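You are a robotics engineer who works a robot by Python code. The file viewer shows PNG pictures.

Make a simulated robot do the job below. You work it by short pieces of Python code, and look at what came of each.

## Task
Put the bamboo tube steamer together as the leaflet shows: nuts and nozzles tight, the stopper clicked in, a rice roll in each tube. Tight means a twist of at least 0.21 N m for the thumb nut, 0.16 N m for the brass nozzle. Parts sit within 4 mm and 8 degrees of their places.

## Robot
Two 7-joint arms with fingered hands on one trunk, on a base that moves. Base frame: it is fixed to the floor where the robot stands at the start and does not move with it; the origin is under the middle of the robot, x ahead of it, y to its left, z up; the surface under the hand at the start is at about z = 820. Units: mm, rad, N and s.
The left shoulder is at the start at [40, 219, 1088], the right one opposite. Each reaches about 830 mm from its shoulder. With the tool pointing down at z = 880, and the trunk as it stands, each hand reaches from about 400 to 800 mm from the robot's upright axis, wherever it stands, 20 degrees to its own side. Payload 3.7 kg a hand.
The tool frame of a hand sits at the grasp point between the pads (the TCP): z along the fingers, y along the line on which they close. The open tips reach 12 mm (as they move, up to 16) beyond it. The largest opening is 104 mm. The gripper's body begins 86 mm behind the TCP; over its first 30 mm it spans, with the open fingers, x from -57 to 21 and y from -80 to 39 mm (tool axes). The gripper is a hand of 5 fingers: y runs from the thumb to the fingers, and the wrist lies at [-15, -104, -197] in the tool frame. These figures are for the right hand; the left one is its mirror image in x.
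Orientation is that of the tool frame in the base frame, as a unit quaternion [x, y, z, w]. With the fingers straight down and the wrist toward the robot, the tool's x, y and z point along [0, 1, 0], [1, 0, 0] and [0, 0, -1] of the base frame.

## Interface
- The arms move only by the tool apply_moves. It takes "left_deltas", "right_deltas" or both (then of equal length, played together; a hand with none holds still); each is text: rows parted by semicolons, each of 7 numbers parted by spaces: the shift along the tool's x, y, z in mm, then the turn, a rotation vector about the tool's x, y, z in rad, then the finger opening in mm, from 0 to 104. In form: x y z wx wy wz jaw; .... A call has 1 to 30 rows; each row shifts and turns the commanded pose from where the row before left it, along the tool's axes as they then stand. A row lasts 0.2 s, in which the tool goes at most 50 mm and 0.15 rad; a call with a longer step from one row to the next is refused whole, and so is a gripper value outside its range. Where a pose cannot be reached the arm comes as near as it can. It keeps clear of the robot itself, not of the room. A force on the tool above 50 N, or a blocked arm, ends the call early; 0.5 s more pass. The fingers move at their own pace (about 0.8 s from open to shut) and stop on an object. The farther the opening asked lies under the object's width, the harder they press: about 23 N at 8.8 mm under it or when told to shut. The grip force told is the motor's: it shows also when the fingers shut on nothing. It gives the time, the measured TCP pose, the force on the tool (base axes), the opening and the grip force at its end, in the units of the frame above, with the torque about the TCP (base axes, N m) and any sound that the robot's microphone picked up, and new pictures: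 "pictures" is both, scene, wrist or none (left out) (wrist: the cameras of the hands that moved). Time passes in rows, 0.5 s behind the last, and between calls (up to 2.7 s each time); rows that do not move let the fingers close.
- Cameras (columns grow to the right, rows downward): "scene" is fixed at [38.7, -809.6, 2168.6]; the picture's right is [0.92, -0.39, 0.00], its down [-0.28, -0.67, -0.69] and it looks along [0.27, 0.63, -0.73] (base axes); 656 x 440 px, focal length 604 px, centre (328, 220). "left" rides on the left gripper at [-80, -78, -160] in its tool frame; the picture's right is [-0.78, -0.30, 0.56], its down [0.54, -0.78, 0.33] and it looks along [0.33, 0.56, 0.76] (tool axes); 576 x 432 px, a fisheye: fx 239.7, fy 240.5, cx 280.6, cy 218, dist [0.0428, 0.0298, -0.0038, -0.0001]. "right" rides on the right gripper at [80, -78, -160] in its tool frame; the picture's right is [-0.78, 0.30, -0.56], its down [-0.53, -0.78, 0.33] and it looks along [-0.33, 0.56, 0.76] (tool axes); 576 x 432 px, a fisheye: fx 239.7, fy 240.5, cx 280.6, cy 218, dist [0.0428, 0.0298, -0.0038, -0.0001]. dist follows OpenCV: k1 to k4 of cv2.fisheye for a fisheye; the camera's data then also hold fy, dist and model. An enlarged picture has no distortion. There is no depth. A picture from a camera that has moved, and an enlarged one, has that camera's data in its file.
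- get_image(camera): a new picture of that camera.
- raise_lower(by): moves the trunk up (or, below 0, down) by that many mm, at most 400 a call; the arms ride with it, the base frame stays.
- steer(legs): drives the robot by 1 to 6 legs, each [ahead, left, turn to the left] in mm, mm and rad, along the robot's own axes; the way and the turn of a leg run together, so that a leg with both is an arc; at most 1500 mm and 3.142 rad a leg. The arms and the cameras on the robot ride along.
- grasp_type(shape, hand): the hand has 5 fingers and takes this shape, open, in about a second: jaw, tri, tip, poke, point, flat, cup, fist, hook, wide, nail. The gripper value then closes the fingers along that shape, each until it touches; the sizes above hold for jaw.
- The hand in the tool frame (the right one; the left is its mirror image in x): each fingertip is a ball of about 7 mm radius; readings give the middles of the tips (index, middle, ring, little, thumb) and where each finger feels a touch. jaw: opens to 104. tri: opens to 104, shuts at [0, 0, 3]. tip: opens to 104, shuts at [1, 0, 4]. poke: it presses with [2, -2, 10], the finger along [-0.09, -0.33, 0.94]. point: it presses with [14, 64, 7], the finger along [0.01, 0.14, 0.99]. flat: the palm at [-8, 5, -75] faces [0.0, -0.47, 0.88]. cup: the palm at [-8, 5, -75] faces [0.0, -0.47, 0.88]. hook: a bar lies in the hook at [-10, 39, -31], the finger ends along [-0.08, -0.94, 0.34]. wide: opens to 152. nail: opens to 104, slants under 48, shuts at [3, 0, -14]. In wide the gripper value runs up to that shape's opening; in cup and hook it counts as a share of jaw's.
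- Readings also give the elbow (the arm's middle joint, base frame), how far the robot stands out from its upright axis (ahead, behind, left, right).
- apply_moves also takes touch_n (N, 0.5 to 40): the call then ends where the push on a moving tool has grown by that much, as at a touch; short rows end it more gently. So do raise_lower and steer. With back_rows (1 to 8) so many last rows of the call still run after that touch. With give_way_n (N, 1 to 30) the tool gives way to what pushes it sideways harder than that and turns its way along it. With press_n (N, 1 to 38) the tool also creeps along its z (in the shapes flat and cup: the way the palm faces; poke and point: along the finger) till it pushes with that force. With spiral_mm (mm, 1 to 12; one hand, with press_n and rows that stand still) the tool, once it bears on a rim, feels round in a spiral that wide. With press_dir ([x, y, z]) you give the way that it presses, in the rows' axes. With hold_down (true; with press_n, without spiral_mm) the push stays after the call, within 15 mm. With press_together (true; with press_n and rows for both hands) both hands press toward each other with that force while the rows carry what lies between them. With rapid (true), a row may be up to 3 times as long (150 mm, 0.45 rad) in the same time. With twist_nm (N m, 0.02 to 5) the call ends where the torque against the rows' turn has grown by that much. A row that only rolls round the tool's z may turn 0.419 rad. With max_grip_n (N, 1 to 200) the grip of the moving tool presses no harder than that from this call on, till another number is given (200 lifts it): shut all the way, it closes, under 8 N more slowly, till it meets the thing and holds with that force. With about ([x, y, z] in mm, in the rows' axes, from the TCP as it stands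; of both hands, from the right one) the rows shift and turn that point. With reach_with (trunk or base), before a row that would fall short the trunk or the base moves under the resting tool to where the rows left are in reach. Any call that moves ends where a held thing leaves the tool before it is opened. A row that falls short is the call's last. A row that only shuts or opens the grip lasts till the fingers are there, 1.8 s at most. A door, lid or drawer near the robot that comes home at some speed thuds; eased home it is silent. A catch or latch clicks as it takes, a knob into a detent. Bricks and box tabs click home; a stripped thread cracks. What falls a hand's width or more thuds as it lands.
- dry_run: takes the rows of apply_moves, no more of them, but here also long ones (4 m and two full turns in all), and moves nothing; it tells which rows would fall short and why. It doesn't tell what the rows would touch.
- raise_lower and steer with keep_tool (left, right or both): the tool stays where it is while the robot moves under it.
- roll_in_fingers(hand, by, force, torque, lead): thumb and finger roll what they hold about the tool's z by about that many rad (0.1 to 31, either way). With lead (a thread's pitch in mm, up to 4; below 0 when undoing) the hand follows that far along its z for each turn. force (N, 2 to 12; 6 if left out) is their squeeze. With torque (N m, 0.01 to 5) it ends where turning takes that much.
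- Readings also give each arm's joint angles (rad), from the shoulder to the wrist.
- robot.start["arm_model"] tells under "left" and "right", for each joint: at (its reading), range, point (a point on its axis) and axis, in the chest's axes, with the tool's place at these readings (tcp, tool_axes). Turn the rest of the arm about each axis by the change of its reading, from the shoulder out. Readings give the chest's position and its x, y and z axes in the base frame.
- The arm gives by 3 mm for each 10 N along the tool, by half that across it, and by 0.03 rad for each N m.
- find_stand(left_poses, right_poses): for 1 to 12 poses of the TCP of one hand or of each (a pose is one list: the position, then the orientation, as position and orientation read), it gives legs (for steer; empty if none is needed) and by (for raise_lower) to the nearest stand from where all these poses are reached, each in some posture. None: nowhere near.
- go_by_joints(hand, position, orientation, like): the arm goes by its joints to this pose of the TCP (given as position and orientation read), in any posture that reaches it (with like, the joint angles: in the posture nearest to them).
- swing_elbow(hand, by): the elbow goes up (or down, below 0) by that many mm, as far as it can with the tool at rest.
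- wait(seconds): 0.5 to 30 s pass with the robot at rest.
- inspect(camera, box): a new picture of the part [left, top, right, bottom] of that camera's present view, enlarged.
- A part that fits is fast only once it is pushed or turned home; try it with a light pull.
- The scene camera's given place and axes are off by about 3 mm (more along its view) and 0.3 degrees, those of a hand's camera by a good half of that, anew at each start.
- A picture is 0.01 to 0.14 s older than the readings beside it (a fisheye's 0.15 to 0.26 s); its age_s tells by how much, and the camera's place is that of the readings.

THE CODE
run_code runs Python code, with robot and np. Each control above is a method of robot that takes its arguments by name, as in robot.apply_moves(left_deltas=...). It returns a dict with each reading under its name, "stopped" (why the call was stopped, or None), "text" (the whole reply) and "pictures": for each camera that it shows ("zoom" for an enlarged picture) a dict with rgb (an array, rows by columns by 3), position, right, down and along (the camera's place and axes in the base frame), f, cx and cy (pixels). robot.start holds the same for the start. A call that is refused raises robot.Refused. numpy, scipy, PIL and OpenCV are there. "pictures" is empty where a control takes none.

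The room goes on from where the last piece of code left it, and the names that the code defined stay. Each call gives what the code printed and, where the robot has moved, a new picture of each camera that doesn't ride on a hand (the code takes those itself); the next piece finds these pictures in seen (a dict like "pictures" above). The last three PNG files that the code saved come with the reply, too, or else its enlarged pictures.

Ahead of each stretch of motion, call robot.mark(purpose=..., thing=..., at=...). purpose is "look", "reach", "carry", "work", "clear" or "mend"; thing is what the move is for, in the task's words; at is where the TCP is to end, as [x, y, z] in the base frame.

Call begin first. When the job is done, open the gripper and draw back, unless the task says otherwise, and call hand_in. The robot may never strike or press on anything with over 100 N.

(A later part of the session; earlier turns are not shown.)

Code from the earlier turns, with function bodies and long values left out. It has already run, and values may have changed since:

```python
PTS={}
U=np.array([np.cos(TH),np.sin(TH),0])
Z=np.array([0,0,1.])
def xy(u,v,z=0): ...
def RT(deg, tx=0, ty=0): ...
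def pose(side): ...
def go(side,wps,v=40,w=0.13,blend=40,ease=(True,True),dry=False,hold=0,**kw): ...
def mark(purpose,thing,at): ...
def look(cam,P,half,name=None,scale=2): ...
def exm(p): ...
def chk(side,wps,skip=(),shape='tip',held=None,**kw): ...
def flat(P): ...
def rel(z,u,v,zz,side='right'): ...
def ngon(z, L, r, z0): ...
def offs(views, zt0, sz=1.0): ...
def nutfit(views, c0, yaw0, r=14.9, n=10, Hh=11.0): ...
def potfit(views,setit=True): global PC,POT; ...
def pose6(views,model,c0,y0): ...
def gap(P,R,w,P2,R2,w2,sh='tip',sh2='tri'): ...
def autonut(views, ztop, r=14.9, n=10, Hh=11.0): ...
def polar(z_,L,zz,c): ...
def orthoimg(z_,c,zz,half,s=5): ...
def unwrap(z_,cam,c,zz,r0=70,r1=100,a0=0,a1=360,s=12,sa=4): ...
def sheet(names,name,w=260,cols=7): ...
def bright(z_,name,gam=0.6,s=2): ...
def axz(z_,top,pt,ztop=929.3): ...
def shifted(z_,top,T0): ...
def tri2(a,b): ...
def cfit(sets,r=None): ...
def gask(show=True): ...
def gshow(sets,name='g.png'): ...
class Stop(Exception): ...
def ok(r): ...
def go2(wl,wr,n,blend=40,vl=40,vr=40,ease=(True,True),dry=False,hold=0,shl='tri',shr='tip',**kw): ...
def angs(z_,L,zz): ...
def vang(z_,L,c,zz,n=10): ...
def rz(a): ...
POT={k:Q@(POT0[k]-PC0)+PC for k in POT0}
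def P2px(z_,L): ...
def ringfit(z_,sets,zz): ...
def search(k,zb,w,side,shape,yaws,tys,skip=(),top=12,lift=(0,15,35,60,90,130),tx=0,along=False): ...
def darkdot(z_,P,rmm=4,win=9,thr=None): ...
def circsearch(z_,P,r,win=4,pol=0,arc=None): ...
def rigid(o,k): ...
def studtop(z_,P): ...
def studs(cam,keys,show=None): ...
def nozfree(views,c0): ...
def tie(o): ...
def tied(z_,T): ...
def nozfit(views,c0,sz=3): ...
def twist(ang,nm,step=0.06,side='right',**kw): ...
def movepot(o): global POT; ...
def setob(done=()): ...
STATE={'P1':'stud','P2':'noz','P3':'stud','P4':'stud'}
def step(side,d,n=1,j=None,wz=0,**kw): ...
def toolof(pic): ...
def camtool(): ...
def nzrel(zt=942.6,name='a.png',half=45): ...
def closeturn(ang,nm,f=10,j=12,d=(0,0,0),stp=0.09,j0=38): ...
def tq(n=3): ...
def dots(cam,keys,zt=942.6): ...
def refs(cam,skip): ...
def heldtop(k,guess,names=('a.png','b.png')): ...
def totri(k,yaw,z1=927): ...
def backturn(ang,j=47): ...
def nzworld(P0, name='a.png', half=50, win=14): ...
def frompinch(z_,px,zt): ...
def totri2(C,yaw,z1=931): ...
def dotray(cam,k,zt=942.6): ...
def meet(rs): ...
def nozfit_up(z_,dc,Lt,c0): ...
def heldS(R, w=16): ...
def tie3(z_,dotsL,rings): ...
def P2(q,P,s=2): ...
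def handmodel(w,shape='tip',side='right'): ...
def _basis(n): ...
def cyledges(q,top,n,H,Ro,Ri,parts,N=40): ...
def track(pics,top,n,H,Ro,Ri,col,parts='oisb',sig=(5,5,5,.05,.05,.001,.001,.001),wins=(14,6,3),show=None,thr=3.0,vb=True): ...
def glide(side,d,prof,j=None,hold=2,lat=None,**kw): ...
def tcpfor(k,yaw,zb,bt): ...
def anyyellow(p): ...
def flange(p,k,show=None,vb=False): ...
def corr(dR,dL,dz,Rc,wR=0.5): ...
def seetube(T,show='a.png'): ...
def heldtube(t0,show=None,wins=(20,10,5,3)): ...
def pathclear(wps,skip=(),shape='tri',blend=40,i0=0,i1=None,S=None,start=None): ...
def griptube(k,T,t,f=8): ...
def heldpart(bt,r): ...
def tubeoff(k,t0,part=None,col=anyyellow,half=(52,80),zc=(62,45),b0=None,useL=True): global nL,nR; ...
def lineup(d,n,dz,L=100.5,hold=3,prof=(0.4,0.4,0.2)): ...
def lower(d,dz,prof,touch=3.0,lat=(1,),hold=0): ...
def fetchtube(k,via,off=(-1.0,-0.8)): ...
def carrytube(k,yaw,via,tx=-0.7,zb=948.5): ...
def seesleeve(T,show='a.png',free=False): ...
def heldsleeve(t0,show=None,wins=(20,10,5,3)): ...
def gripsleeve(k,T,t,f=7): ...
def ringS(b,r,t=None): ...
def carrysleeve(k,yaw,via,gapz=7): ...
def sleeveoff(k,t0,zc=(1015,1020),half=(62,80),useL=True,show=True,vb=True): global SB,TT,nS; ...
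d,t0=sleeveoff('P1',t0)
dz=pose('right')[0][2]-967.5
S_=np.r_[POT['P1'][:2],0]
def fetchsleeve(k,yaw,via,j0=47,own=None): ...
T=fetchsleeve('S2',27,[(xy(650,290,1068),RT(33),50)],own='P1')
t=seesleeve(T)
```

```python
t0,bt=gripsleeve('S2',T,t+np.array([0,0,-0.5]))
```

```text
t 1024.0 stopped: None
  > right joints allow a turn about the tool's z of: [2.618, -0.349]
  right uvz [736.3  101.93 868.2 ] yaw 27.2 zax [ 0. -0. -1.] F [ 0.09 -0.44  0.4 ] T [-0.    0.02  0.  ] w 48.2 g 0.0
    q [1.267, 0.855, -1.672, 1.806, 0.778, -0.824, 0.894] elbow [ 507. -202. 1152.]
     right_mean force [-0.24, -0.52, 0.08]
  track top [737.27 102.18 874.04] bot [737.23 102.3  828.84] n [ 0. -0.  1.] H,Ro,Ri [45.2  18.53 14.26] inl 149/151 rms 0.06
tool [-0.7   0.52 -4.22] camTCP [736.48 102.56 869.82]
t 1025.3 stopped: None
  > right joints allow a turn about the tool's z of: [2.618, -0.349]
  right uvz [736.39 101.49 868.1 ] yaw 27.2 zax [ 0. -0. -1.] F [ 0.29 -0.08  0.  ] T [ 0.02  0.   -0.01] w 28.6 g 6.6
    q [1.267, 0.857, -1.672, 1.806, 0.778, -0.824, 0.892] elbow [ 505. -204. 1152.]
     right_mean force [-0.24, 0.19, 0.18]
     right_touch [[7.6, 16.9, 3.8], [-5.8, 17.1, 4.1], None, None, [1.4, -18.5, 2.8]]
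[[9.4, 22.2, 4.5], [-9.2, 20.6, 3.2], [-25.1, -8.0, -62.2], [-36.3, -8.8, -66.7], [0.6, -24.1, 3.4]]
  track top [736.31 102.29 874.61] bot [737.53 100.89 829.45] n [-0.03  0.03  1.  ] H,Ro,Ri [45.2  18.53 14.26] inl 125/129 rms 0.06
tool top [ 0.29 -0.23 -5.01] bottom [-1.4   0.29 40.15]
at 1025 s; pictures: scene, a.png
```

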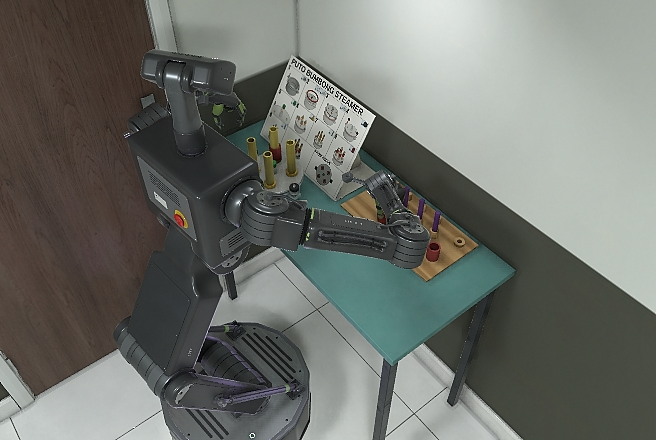

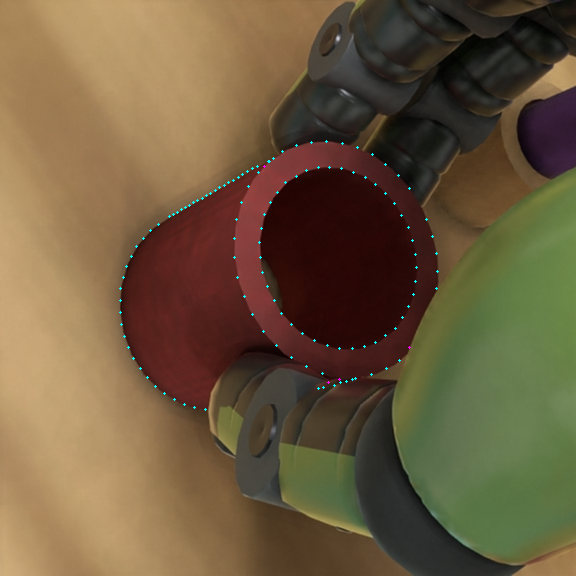

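```python
bt=np.array([t0[0],t0[1],bt[2]])
carrysleeve('P4',43,[(xy(610,270,1085),RT(35)),(xy(545,370,1098),RT(41))])
```

```text
path clear 19.8 R2 at [736. 101. 872.]
  path clear 21.3 P4 at [ 512.  433. 1094.]
  gap 88.75399116391992
t 1030.3 stopped: None
  > right joints allow a turn about the tool's z of: [0.698, -2.269]
  right uvz [ 505.16  446.69 1078.6 ] yaw 42.7 zax [ 0. -0. -1.] F [ 0.17 -0.88  0.  ] T [-0.01 -0.02  0.  ] w 27.5 g 7.2
    q [1.841, -0.14, -1.567, 1.841, 1.173, -1.346, 1.44] elbow [ 561.   96. 1302.]
     right_mean force [0.38, -0.17, -0.28]
     right_touch [[7.9, 17.2, 3.9], [-5.5, 16.6, 4.0], None, None, [0.8, -18.0, 3.0]]
at 1030 s; pictures: scene
```

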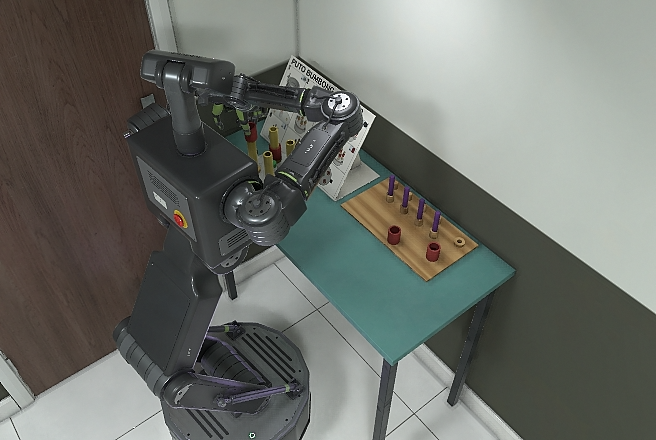

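```python
d,t0=sleeveoff('P4',t0)
```

```text
track top [ 505.99  445.91 1084.09] bot [ 506.75  445.49 1038.89] n [-0.02  0.01  1.  ] H,Ro,Ri [45.2  18.53 14.26] inl 120/124 rms 0.09
  track top [ 505.65  445.95 1029.84] bot [505.55 445.9  919.54] n [0. 0. 1.] H,Ro,Ri [110.3   13.25   9.47] inl 57/65 rms 0.10
   right sleeve bottom - tube top [ 1.1  -0.46  9.06] lateral -0.40 depth 1.13
  track top [ 506.61  445.16 1084.62] bot [ 507.52  444.75 1039.43] n [-0.02  0.01  1.  ] H,Ro,Ri [45.2  18.53 14.26] inl 101/106 rms 0.10
  track top [ 506.43  444.64 1031.38] bot [506.44 445.09 921.08] n [-0. -0.  1.] H,Ro,Ri [110.3   13.25   9.47] inl 62/75 rms 0.15
   left sleeve bottom - tube top [1.08 0.11 8.05] lateral 1.00 depth 0.44
  => offset [ 1.38 -0.46  9.06] lean [-1.   0.5] tool top [ 0.09  0.03 -4.85]
at 1030 s; pictures: a.png, b.png
```

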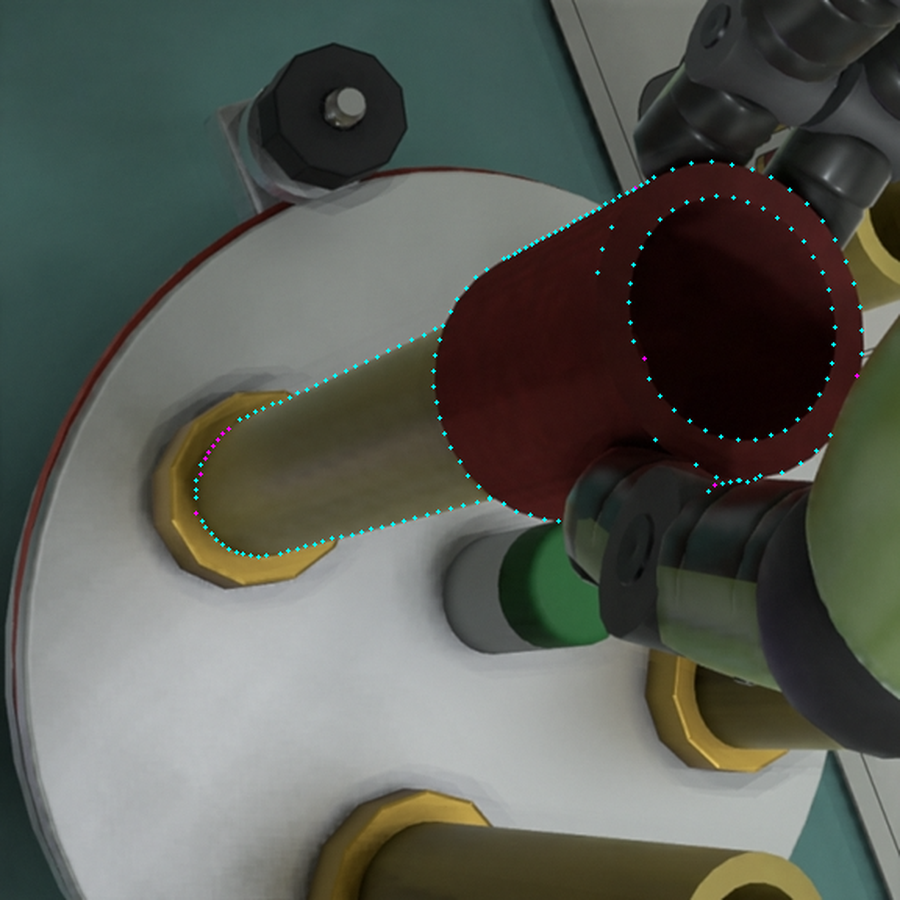

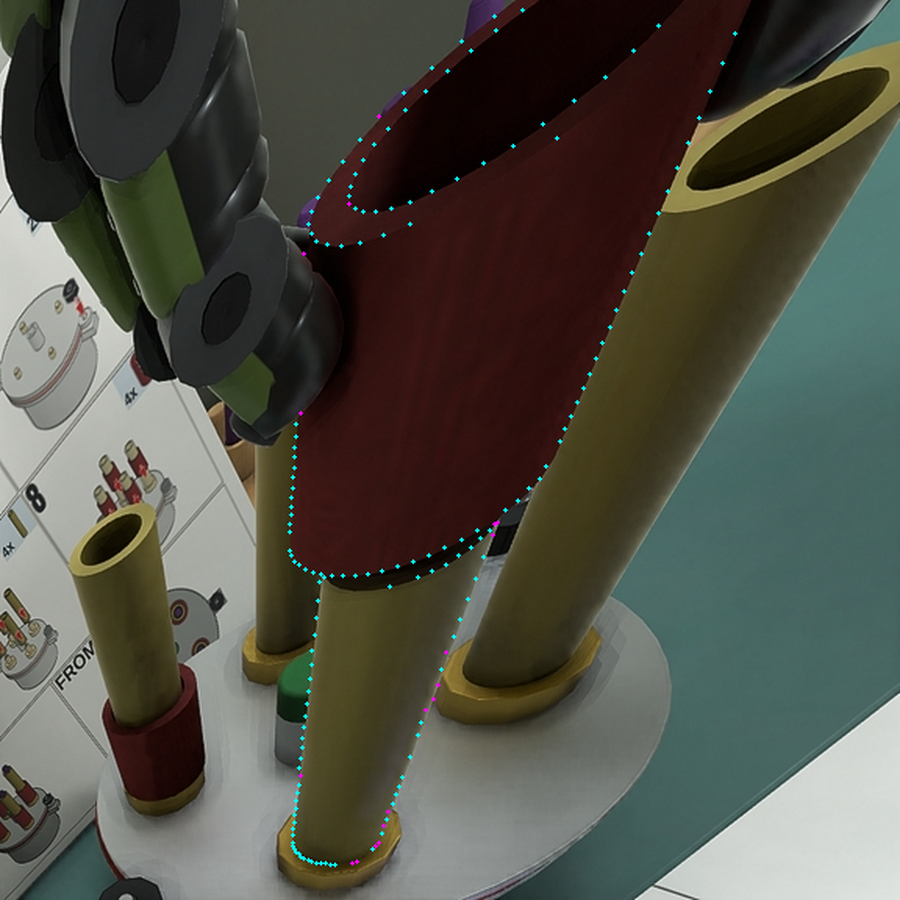

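```python
lineup(d*0.9,0.5*nS+0.5*Z,6.3,L=40,prof=(0.45,0.4,0.15))
d,t0=sleeveoff('P4',t0)
```

```text
t 1031.6 stopped: None
  > right joints allow a turn about the tool's z of: [0.698, -2.269]
  right uvz [ 505.4   446.83 1072.2 ] yaw 42.6 zax [-0.01  0.   -1.  ] F [ 0.46 -0.23  0.4 ] T [0.   0.   0.02] w 27.6 g 7.5
    q [1.827, -0.14, -1.576, 1.843, 1.161, -1.337, 1.449] elbow [ 563.   96. 1297.]
     right_mean force [0.08, 0.22, 0.04]
     right_touch [[8.1, 16.6, 3.7], [-7.3, 17.1, 3.2], None, None, [2.0, -18.6, 3.1]]
  track top [ 506.32  446.62 1076.32] bot [ 506.68  446.53 1031.12] n [-0.01  0.    1.  ] H,Ro,Ri [45.2  18.53 14.26] inl 113/124 rms 0.05
  track top [ 506.8   445.58 1028.2 ] bot [506.71 445.86 917.9 ] n [ 0. -0.  1.] H,Ro,Ri [110.3   13.25   9.47] inl 51/59 rms 0.08
   right sleeve bottom - tube top [-0.12  0.96  2.92] lateral 0.95 depth -0.17
  track top [ 505.74  446.51 1076.91] bot [ 506.46  445.86 1031.72] n [-0.02  0.01  1.  ] H,Ro,Ri [45.2  18.53 14.26] inl 50/68 rms 0.10
  track top [ 506.59  444.53 1030.43] bot [506.72 444.6  920.13] n [-0. -0.  1.] H,Ro,Ri [110.3   13.25   9.47] inl 52/62 rms 0.15
   left sleeve bottom - tube top [-0.12  1.33  1.29] lateral 0.56 depth -1.22
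  => offset [0.07 0.96 2.92] lean [-0.5  0.1] tool top [ 0.17  0.1  -4.66]
at 1032 s; pictures: scene, a.png, b.png
```

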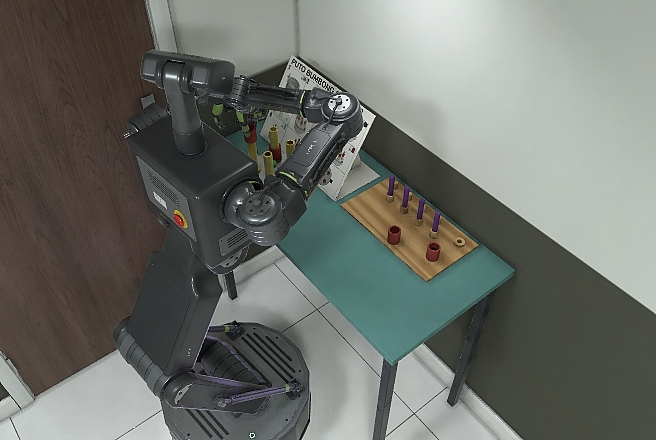

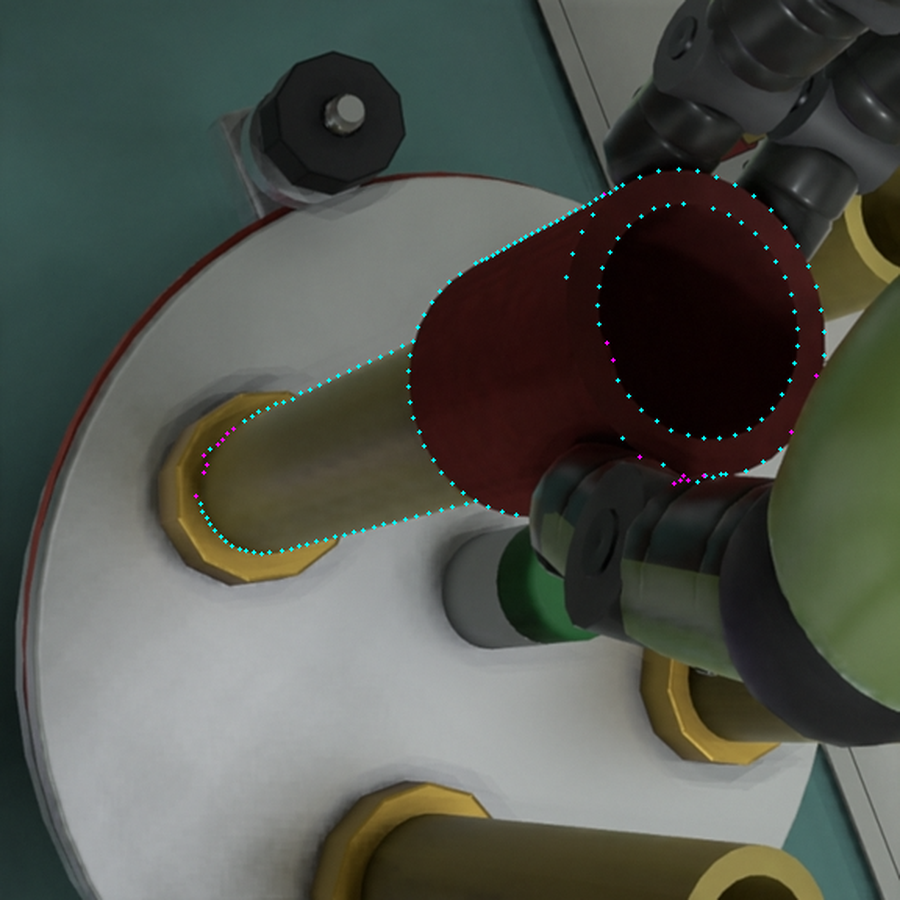

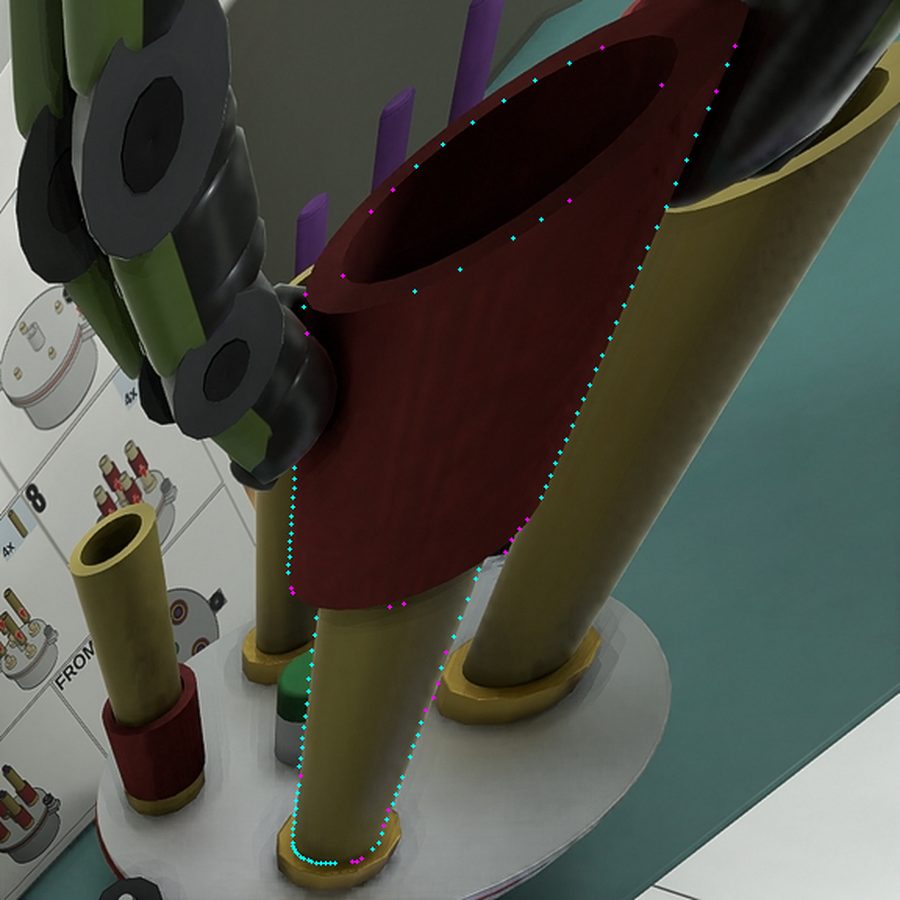

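```python
def slidesleeve(k,d,zend=966.5):
    dz=pose('right')[0][2]-zend
    r=lower(d*0.9,dz,[0.3,1.2,2,3]+[5]*18+[3.5,2,1],touch=2.8,hold=1)
    S_=np.r_[POT[k][:2],0]; r_=look('right',S_+Z*985,50,'a.png'); l_=look('left',S_+Z*985,85,'b.png'); return r
r=slidesleeve('P4',d)
```

```text
t 1037.0 stopped: None
  > right joints allow a turn about the tool's z of: [0.698, -2.269]
  right uvz [505.09 446.81 966.5 ] yaw 42.6 zax [-0.01  0.   -1.  ] F [-0.58  0.16 -0.4 ] T [ 0.01 -0.01  0.02] w 28.3 g 7.0
    q [1.374, -0.141, -1.616, 1.843, 0.745, -1.461, 1.374] elbow [ 566.   95. 1159.]
     right_touch [[7.9, 17.0, 4.0], [-5.0, 16.8, 4.4], None, None, [1.5, -18.0, 2.9]]
at 1037 s; pictures: scene, a.png, b.png
```

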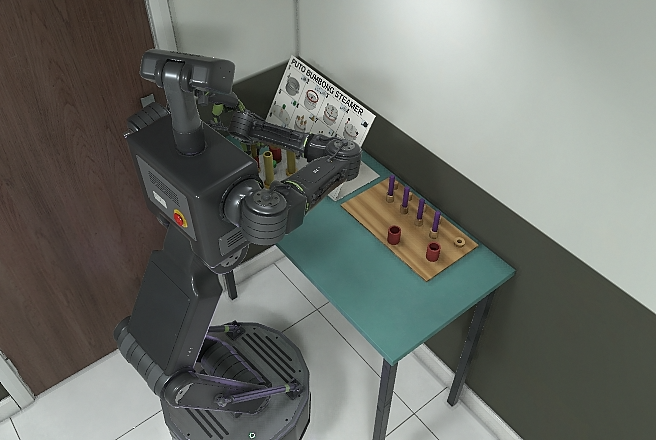

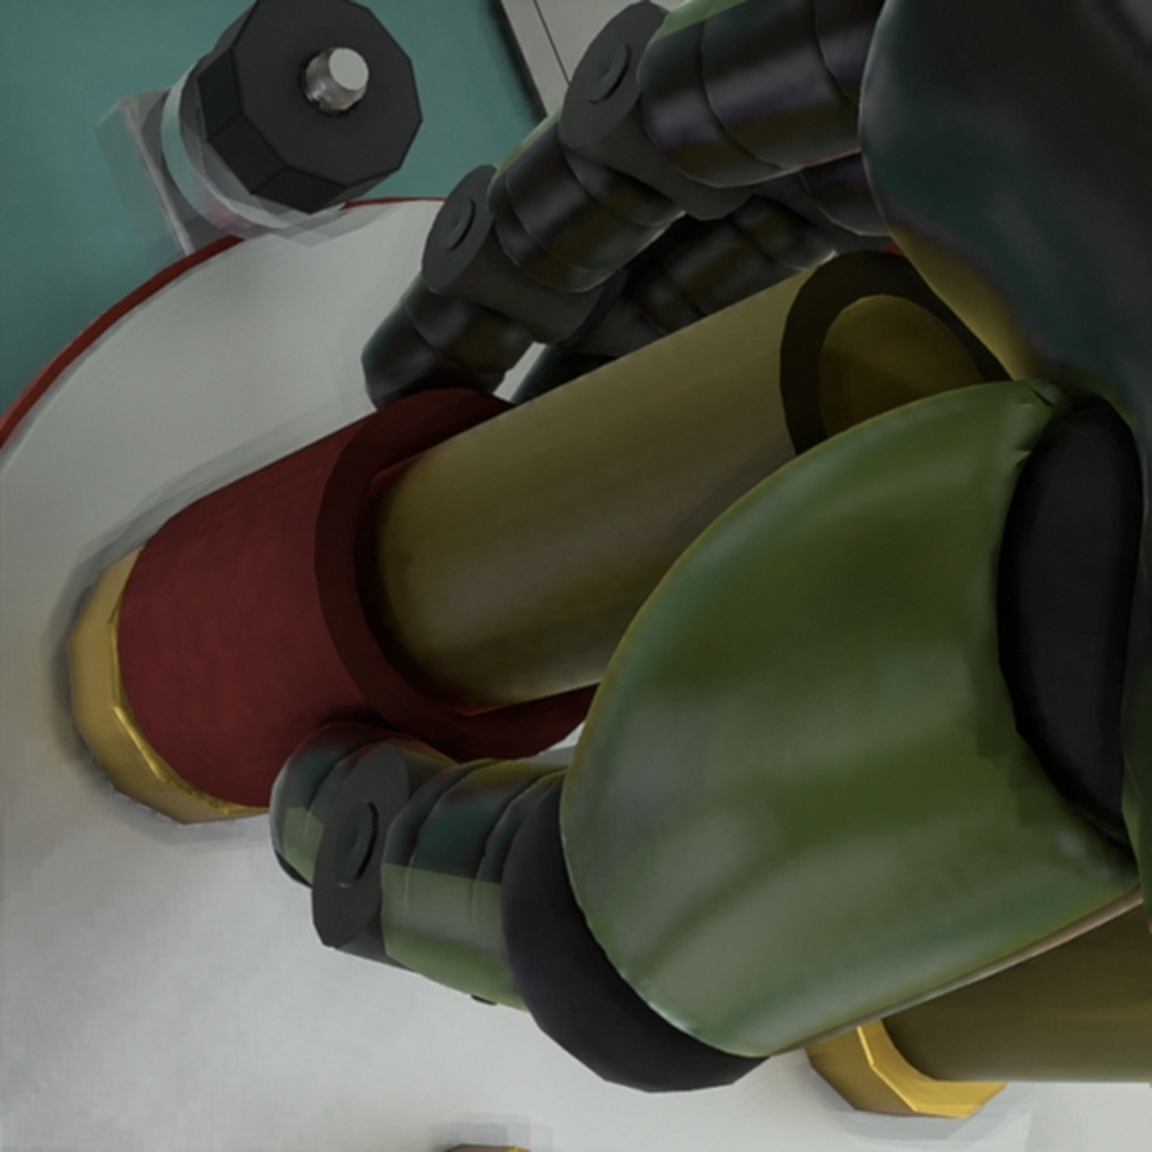

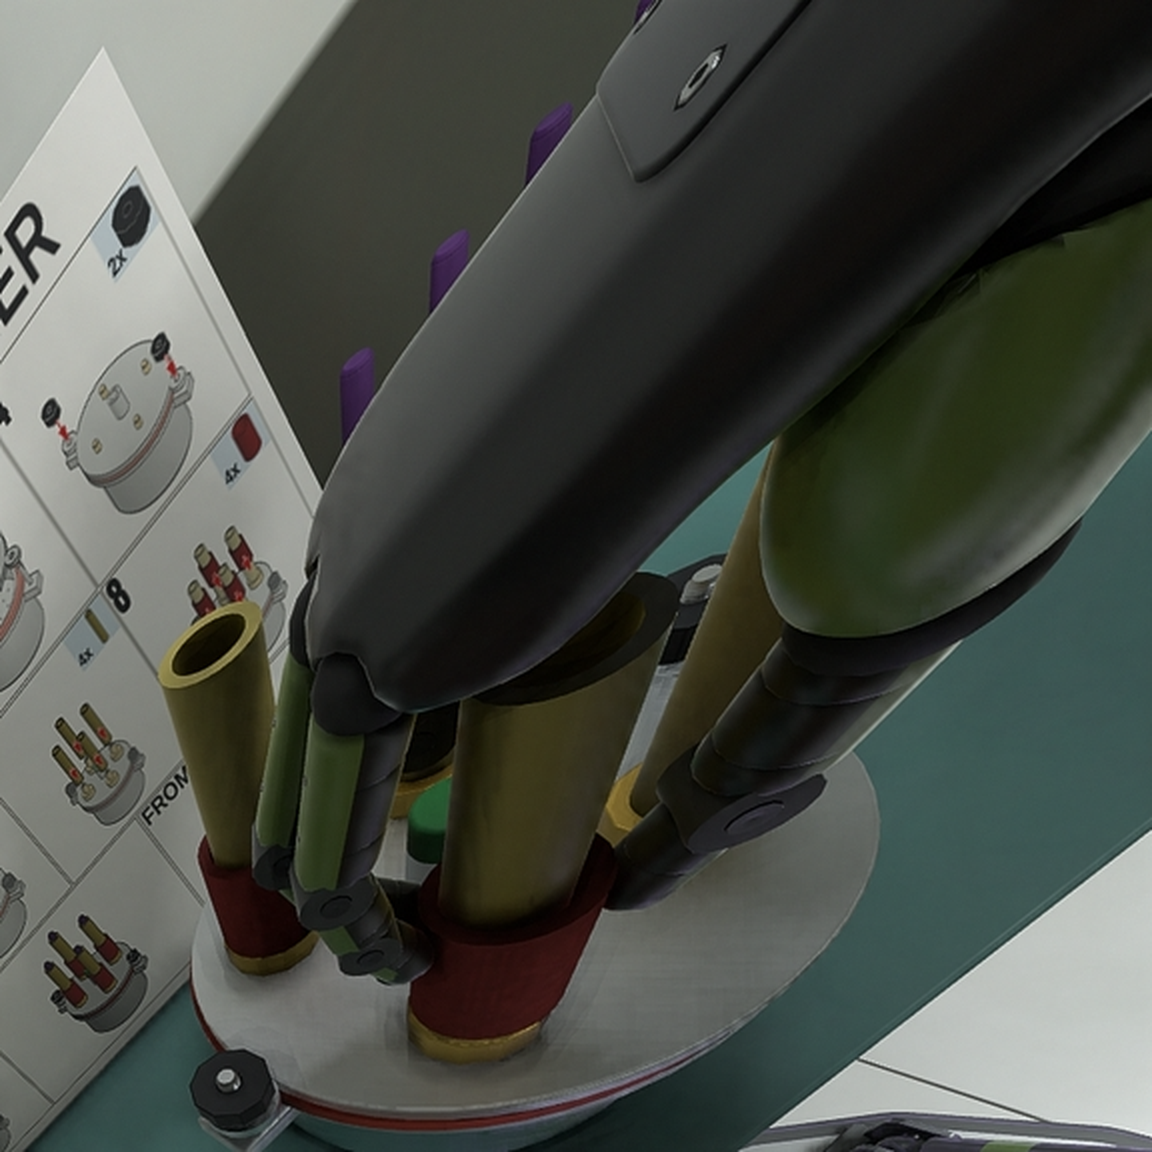

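```python
STATE['P4']='sleeve'; setob()
T=fetchsleeve('S3',28,[(xy(590,270,1068),RT(35),50)],own='P4')
t=seesleeve(T); l_=look('left',np.r_[POT['NK'][:2],975],100,'b.png')
```

```text
t 1038.5 stopped: None
  > right joints allow a turn about the tool's z of: [0.698, -2.269]
  right uvz [505.02 446.94 966.7 ] yaw 42.6 zax [-0.01  0.   -1.  ] F [ 0.03  0.1  -0.2 ] T [0.02 0.   0.03] w 46.6 g 0.0
    q [1.374, -0.141, -1.616, 1.843, 0.745, -1.461, 1.374] elbow [ 566.   95. 1159.]
     right_mean force [0.02, 0.13, -0.01]
  path clear 9.8 P4 at [ 505.  447. 1040.]
  path clear 12.4 S3 at [703.  19. 892.]
t 1044.1 stopped: None
  > right joints allow a turn about the tool's z of: [2.443, -3.316]
  right uvz [703.98  18.83 889.8 ] yaw 28.3 zax [-0.01 -0.   -1.  ] F [-0.32  0.71  0.2 ] T [-0.   -0.01  0.  ] w 49.2 g 0.0
    q [1.306, 1.14, -1.689, 1.951, 0.92, -0.737, 0.695] elbow [ 441. -265. 1180.]
     right_mean force [0.04, -0.2, -0.2]
  track top [703.31  16.64 872.3 ] bot [703.3   16.71 827.1 ] n [ 0. -0.  1.] H,Ro,Ri [45.2  18.53 14.26] inl 147/152 rms 0.05
tool [-0.31 -0.32 17.82] camTCP [703.61  17.08 890.11]
at 1044 s; pictures: scene, a.png, b.png
```

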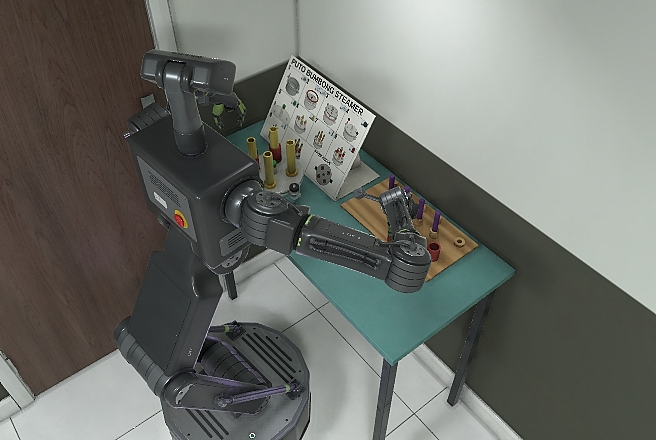

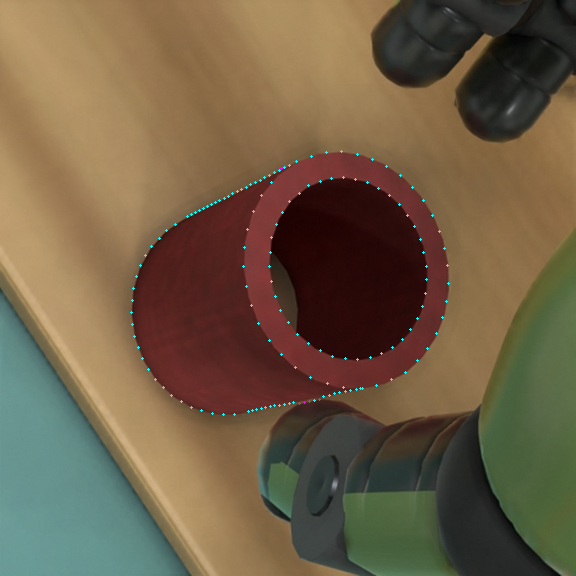

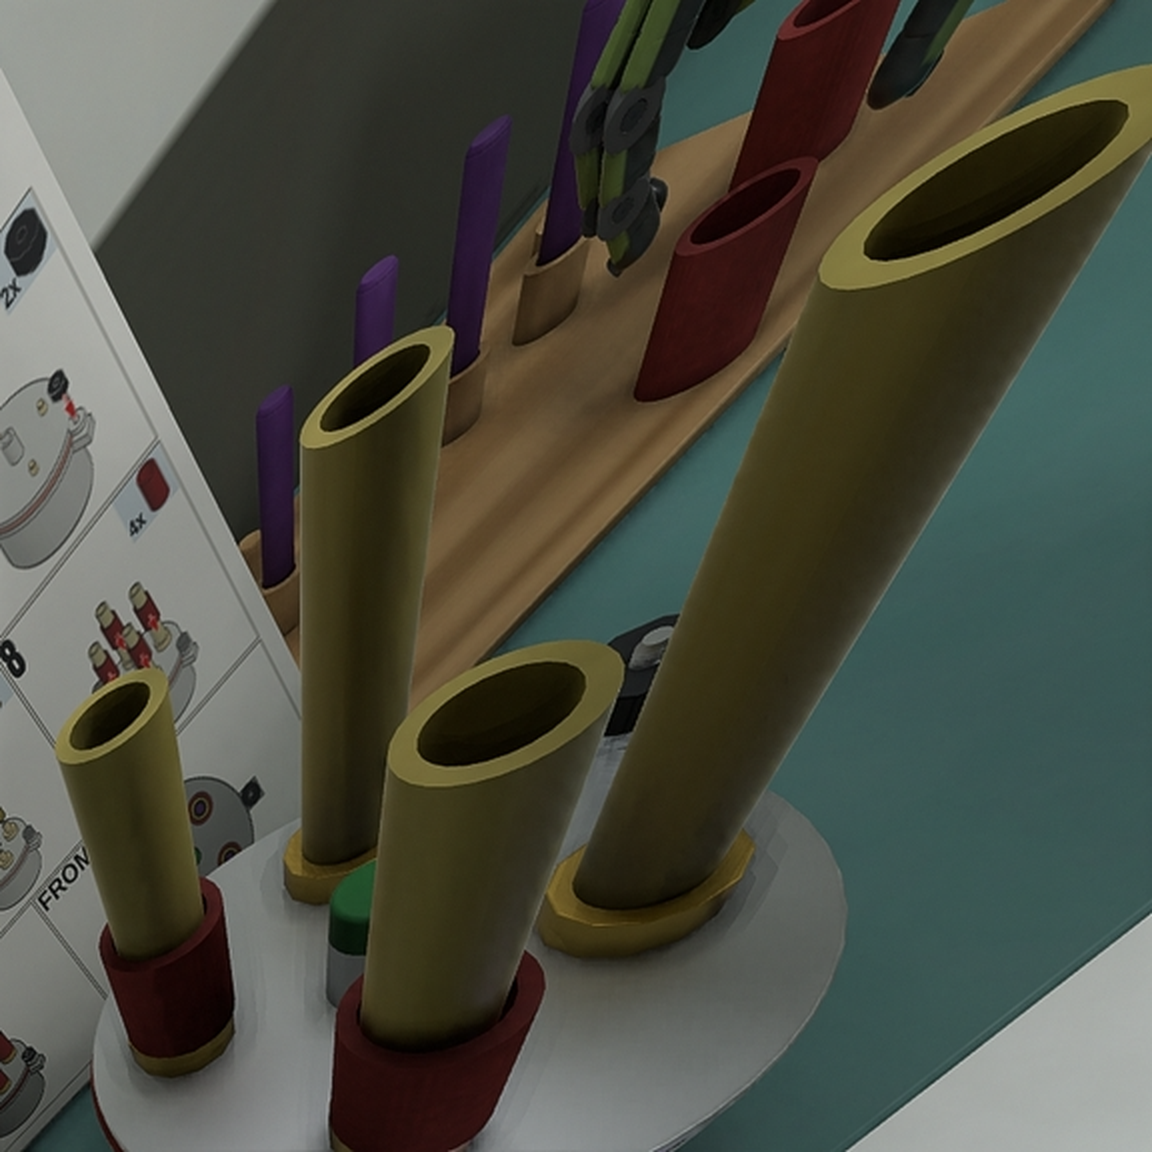

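```python
t0,bt=gripsleeve('S3',T,t+np.array([0,0,-0.3]))
```

```text
t 1045.4 stopped: None
  > right joints allow a turn about the tool's z of: [2.443, -0.175]
  right uvz [702.68  17.53 866.1 ] yaw 28.3 zax [-0.01 -0.   -1.  ] F [ 1.  -0.9 -0.8] T [-0.   -0.01  0.  ] w 49.2 g 0.0
    q [1.248, 1.122, -1.695, 1.918, 0.855, -0.695, 0.724] elbow [ 444. -256. 1169.]
     right_mean force [0.27, -0.1, 0.12]
  track top [703.79  17.5  873.09] bot [703.8   17.54 827.89] n [-0. -0.  1.] H,Ro,Ri [45.2  18.53 14.26] inl 147/149 rms 0.06
tool [-0.46  0.89 -5.28] camTCP [702.74  17.47 867.82]
t 1046.7 stopped: None
  > right joints allow a turn about the tool's z of: [2.443, -0.175]
  right uvz [702.66  17.43 866.2 ] yaw 28.3 zax [-0.01 -0.   -1.  ] F [-0.03 -0.1  -0.7 ] T [-0.04  0.03  0.01] w 29.2 g 6.7
    q [1.248, 1.122, -1.695, 1.92, 0.855, -0.695, 0.724] elbow [ 444. -259. 1169.]
     right_mean force [-0.09, -0.07, 0.03]
     right_touch [[7.0, 17.3, 3.6], [-5.8, 18.2, 4.1], None, None, [-0.5, -16.4, 3.0]]
[[9.1, 22.1, 4.1], [-7.8, 21.7, 3.9], [-25.5, -6.3, -61.0], [-35.7, -6.9, -67.5], [-0.4, -22.3, 3.4]]
  track top [703.27  17.3  874.33] bot [702.65  17.73 829.14] n [ 0.01 -0.01  1.  ] H,Ro,Ri [45.2  18.53 14.26] inl 124/129 rms 0.06
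tool top [-0.29  0.39 -6.3 ] bottom [ 0.26  0.44 38.9 ]
at 1047 s; pictures: scene, a.png
```

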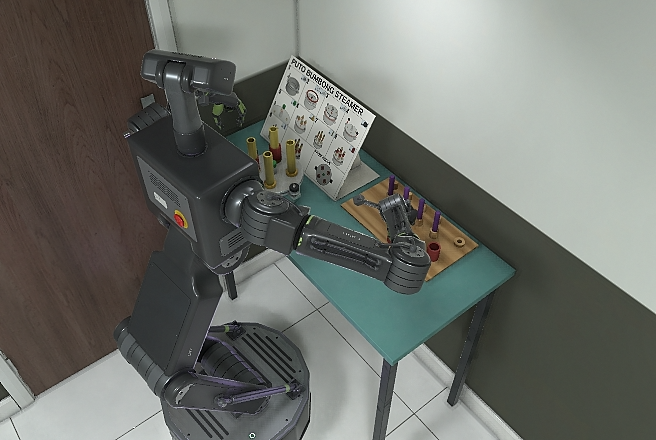

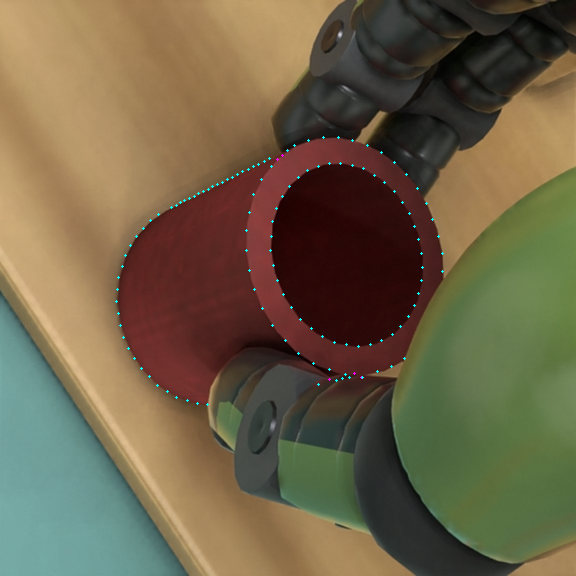

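```python
carrysleeve('P2',33,[(xy(612,285,1090),RT(32))])
```

```text
path clear 34.5 P2 at [ 591.  365. 1076.]
  path clear 20.2 P2 at [ 594.  352. 1092.]
  gap 157.714707692108
t 1051.6 stopped: None
  > right joints allow a turn about the tool's z of: [1.745, -2.967]
  right uvz [ 591.    365.58 1078.7 ] yaw 32.9 zax [ 0.    0.01 -1.  ] F [-0.56 -0.16 -0.3 ] T [ 0.02  0.04 -0.01] w 28.6 g 7.6
    q [1.717, 0.14, -1.52, 1.922, 1.094, -1.431, 1.361] elbow [ 585.    9. 1268.]
     right_mean force [-0.09, -0.22, -0.06]
     right_touch [[7.5, 16.7, 3.9], [-5.8, 18.3, 3.8], None, None, [0.5, -16.9, 2.5]]
at 1052 s; pictures: scene
```

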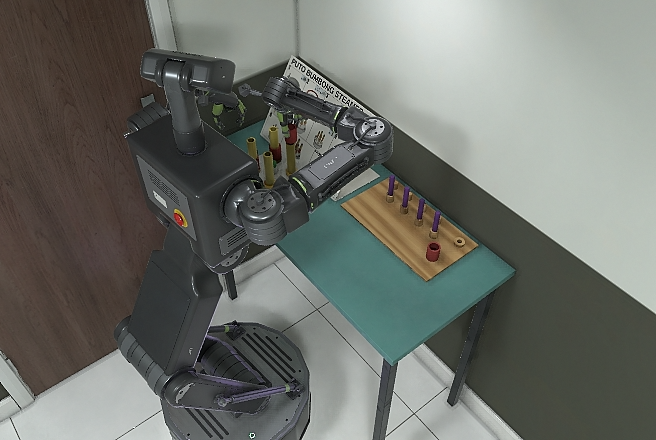

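```python
d,t0=sleeveoff('P2',t0)
```

```text
track top [ 593.08  365.58 1085.44] bot [ 593.89  365.12 1040.25] n [-0.02  0.01  1.  ] H,Ro,Ri [45.2  18.53 14.26] inl 112/118 rms 0.07
  track top [ 591.76  365.61 1027.46] bot [591.68 365.76 917.16] n [ 0. -0.  1.] H,Ro,Ri [110.3   13.25   9.47] inl 60/62 rms 0.07
   right sleeve bottom - tube top [ 2.12 -0.49 12.79] lateral -0.01 depth 2.18
  track top [ 592.99  364.64 1084.68] bot [ 593.87  364.03 1039.49] n [-0.02  0.01  1.  ] H,Ro,Ri [45.2  18.53 14.26] inl 54/63 rms 0.13
  track top [ 591.45  364.48 1027.44] bot [592.45 363.11 917.15] n [-0.01  0.01  1.  ] H,Ro,Ri [110.3   13.25   9.47] inl 48/85 rms 0.14
   left sleeve bottom - tube top [ 2.43 -0.45 12.05] lateral 1.64 depth 1.85
  => offset [ 2.45 -0.53 12.79] lean [-1.   0.6] tool top [-0.41  0.26 -6.43]
at 1052 s; pictures: a.png, b.png
```

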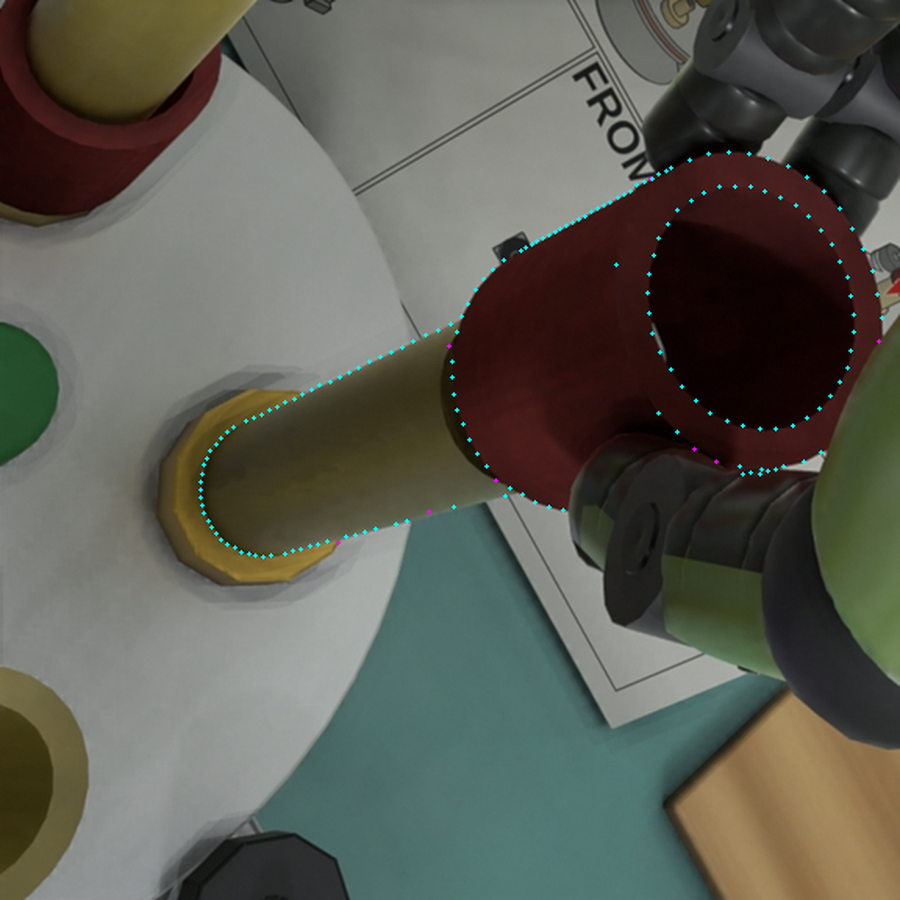

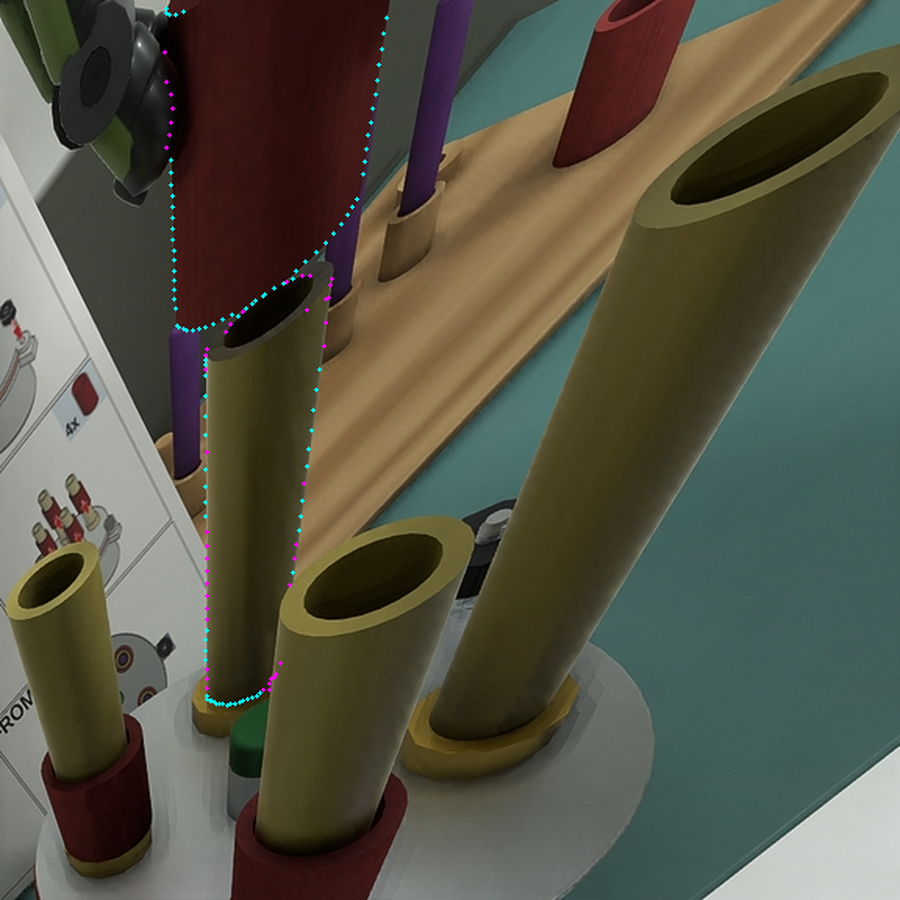

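```python
lineup(d,0.5*nS+0.5*Z,7.6,L=39,prof=(0.45,0.4,0.15))
d,t0=sleeveoff('P2',t0)
```

```text
t 1052.8 stopped: None
  > right joints allow a turn about the tool's z of: [1.745, -2.967]
  right uvz [ 591.49  365.86 1071.5 ] yaw 32.9 zax [-0.    0.01 -1.  ] F [ 0.25  0.14 -0.2 ] T [-0.01  0.    0.02] w 28.6 g 6.4
    q [1.702, 0.143, -1.529, 1.93, 1.08, -1.424, 1.372] elbow [ 584.    8. 1264.]
     right_mean force [-0.14, -0.18, -0.07]
     right_touch [[7.4, 16.9, 4.1], [-6.0, 18.1, 4.2], None, None, [0.0, -17.2, 3.1]]
  track top [ 591.78  365.84 1077.92] bot [ 592.12  365.27 1032.72] n [-0.01  0.01  1.  ] H,Ro,Ri [45.2  18.53 14.26] inl 112/119 rms 0.08
  track top [ 592.58  365.85 1028.01] bot [591.8  366.17 917.72] n [ 0.01 -0.    1.  ] H,Ro,Ri [110.3   13.25   9.47] inl 57/60 rms 0.08
   right sleeve bottom - tube top [-0.46 -0.59  4.71] lateral -0.67 depth -0.33
  track top [ 591.45  364.46 1077.13] bot [ 591.76  363.8  1031.93] n [-0.01  0.01  1.  ] H,Ro,Ri [45.2  18.53 14.26] inl 73/85 rms 0.12
  track top [ 592.05  363.8  1027.68] bot [592.08 363.42 917.38] n [-0.  0.  1.] H,Ro,Ri [110.3   13.25   9.47] inl 41/81 rms 0.14
   left sleeve bottom - tube top [-0.29  0.    4.25] lateral -0.23 depth -0.18
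  => offset [ 0.13 -0.66  4.71] lean [-0.4  0.7] tool top [-0.42  0.37 -6.14]
at 1053 s; pictures: scene, a.png, b.png
```

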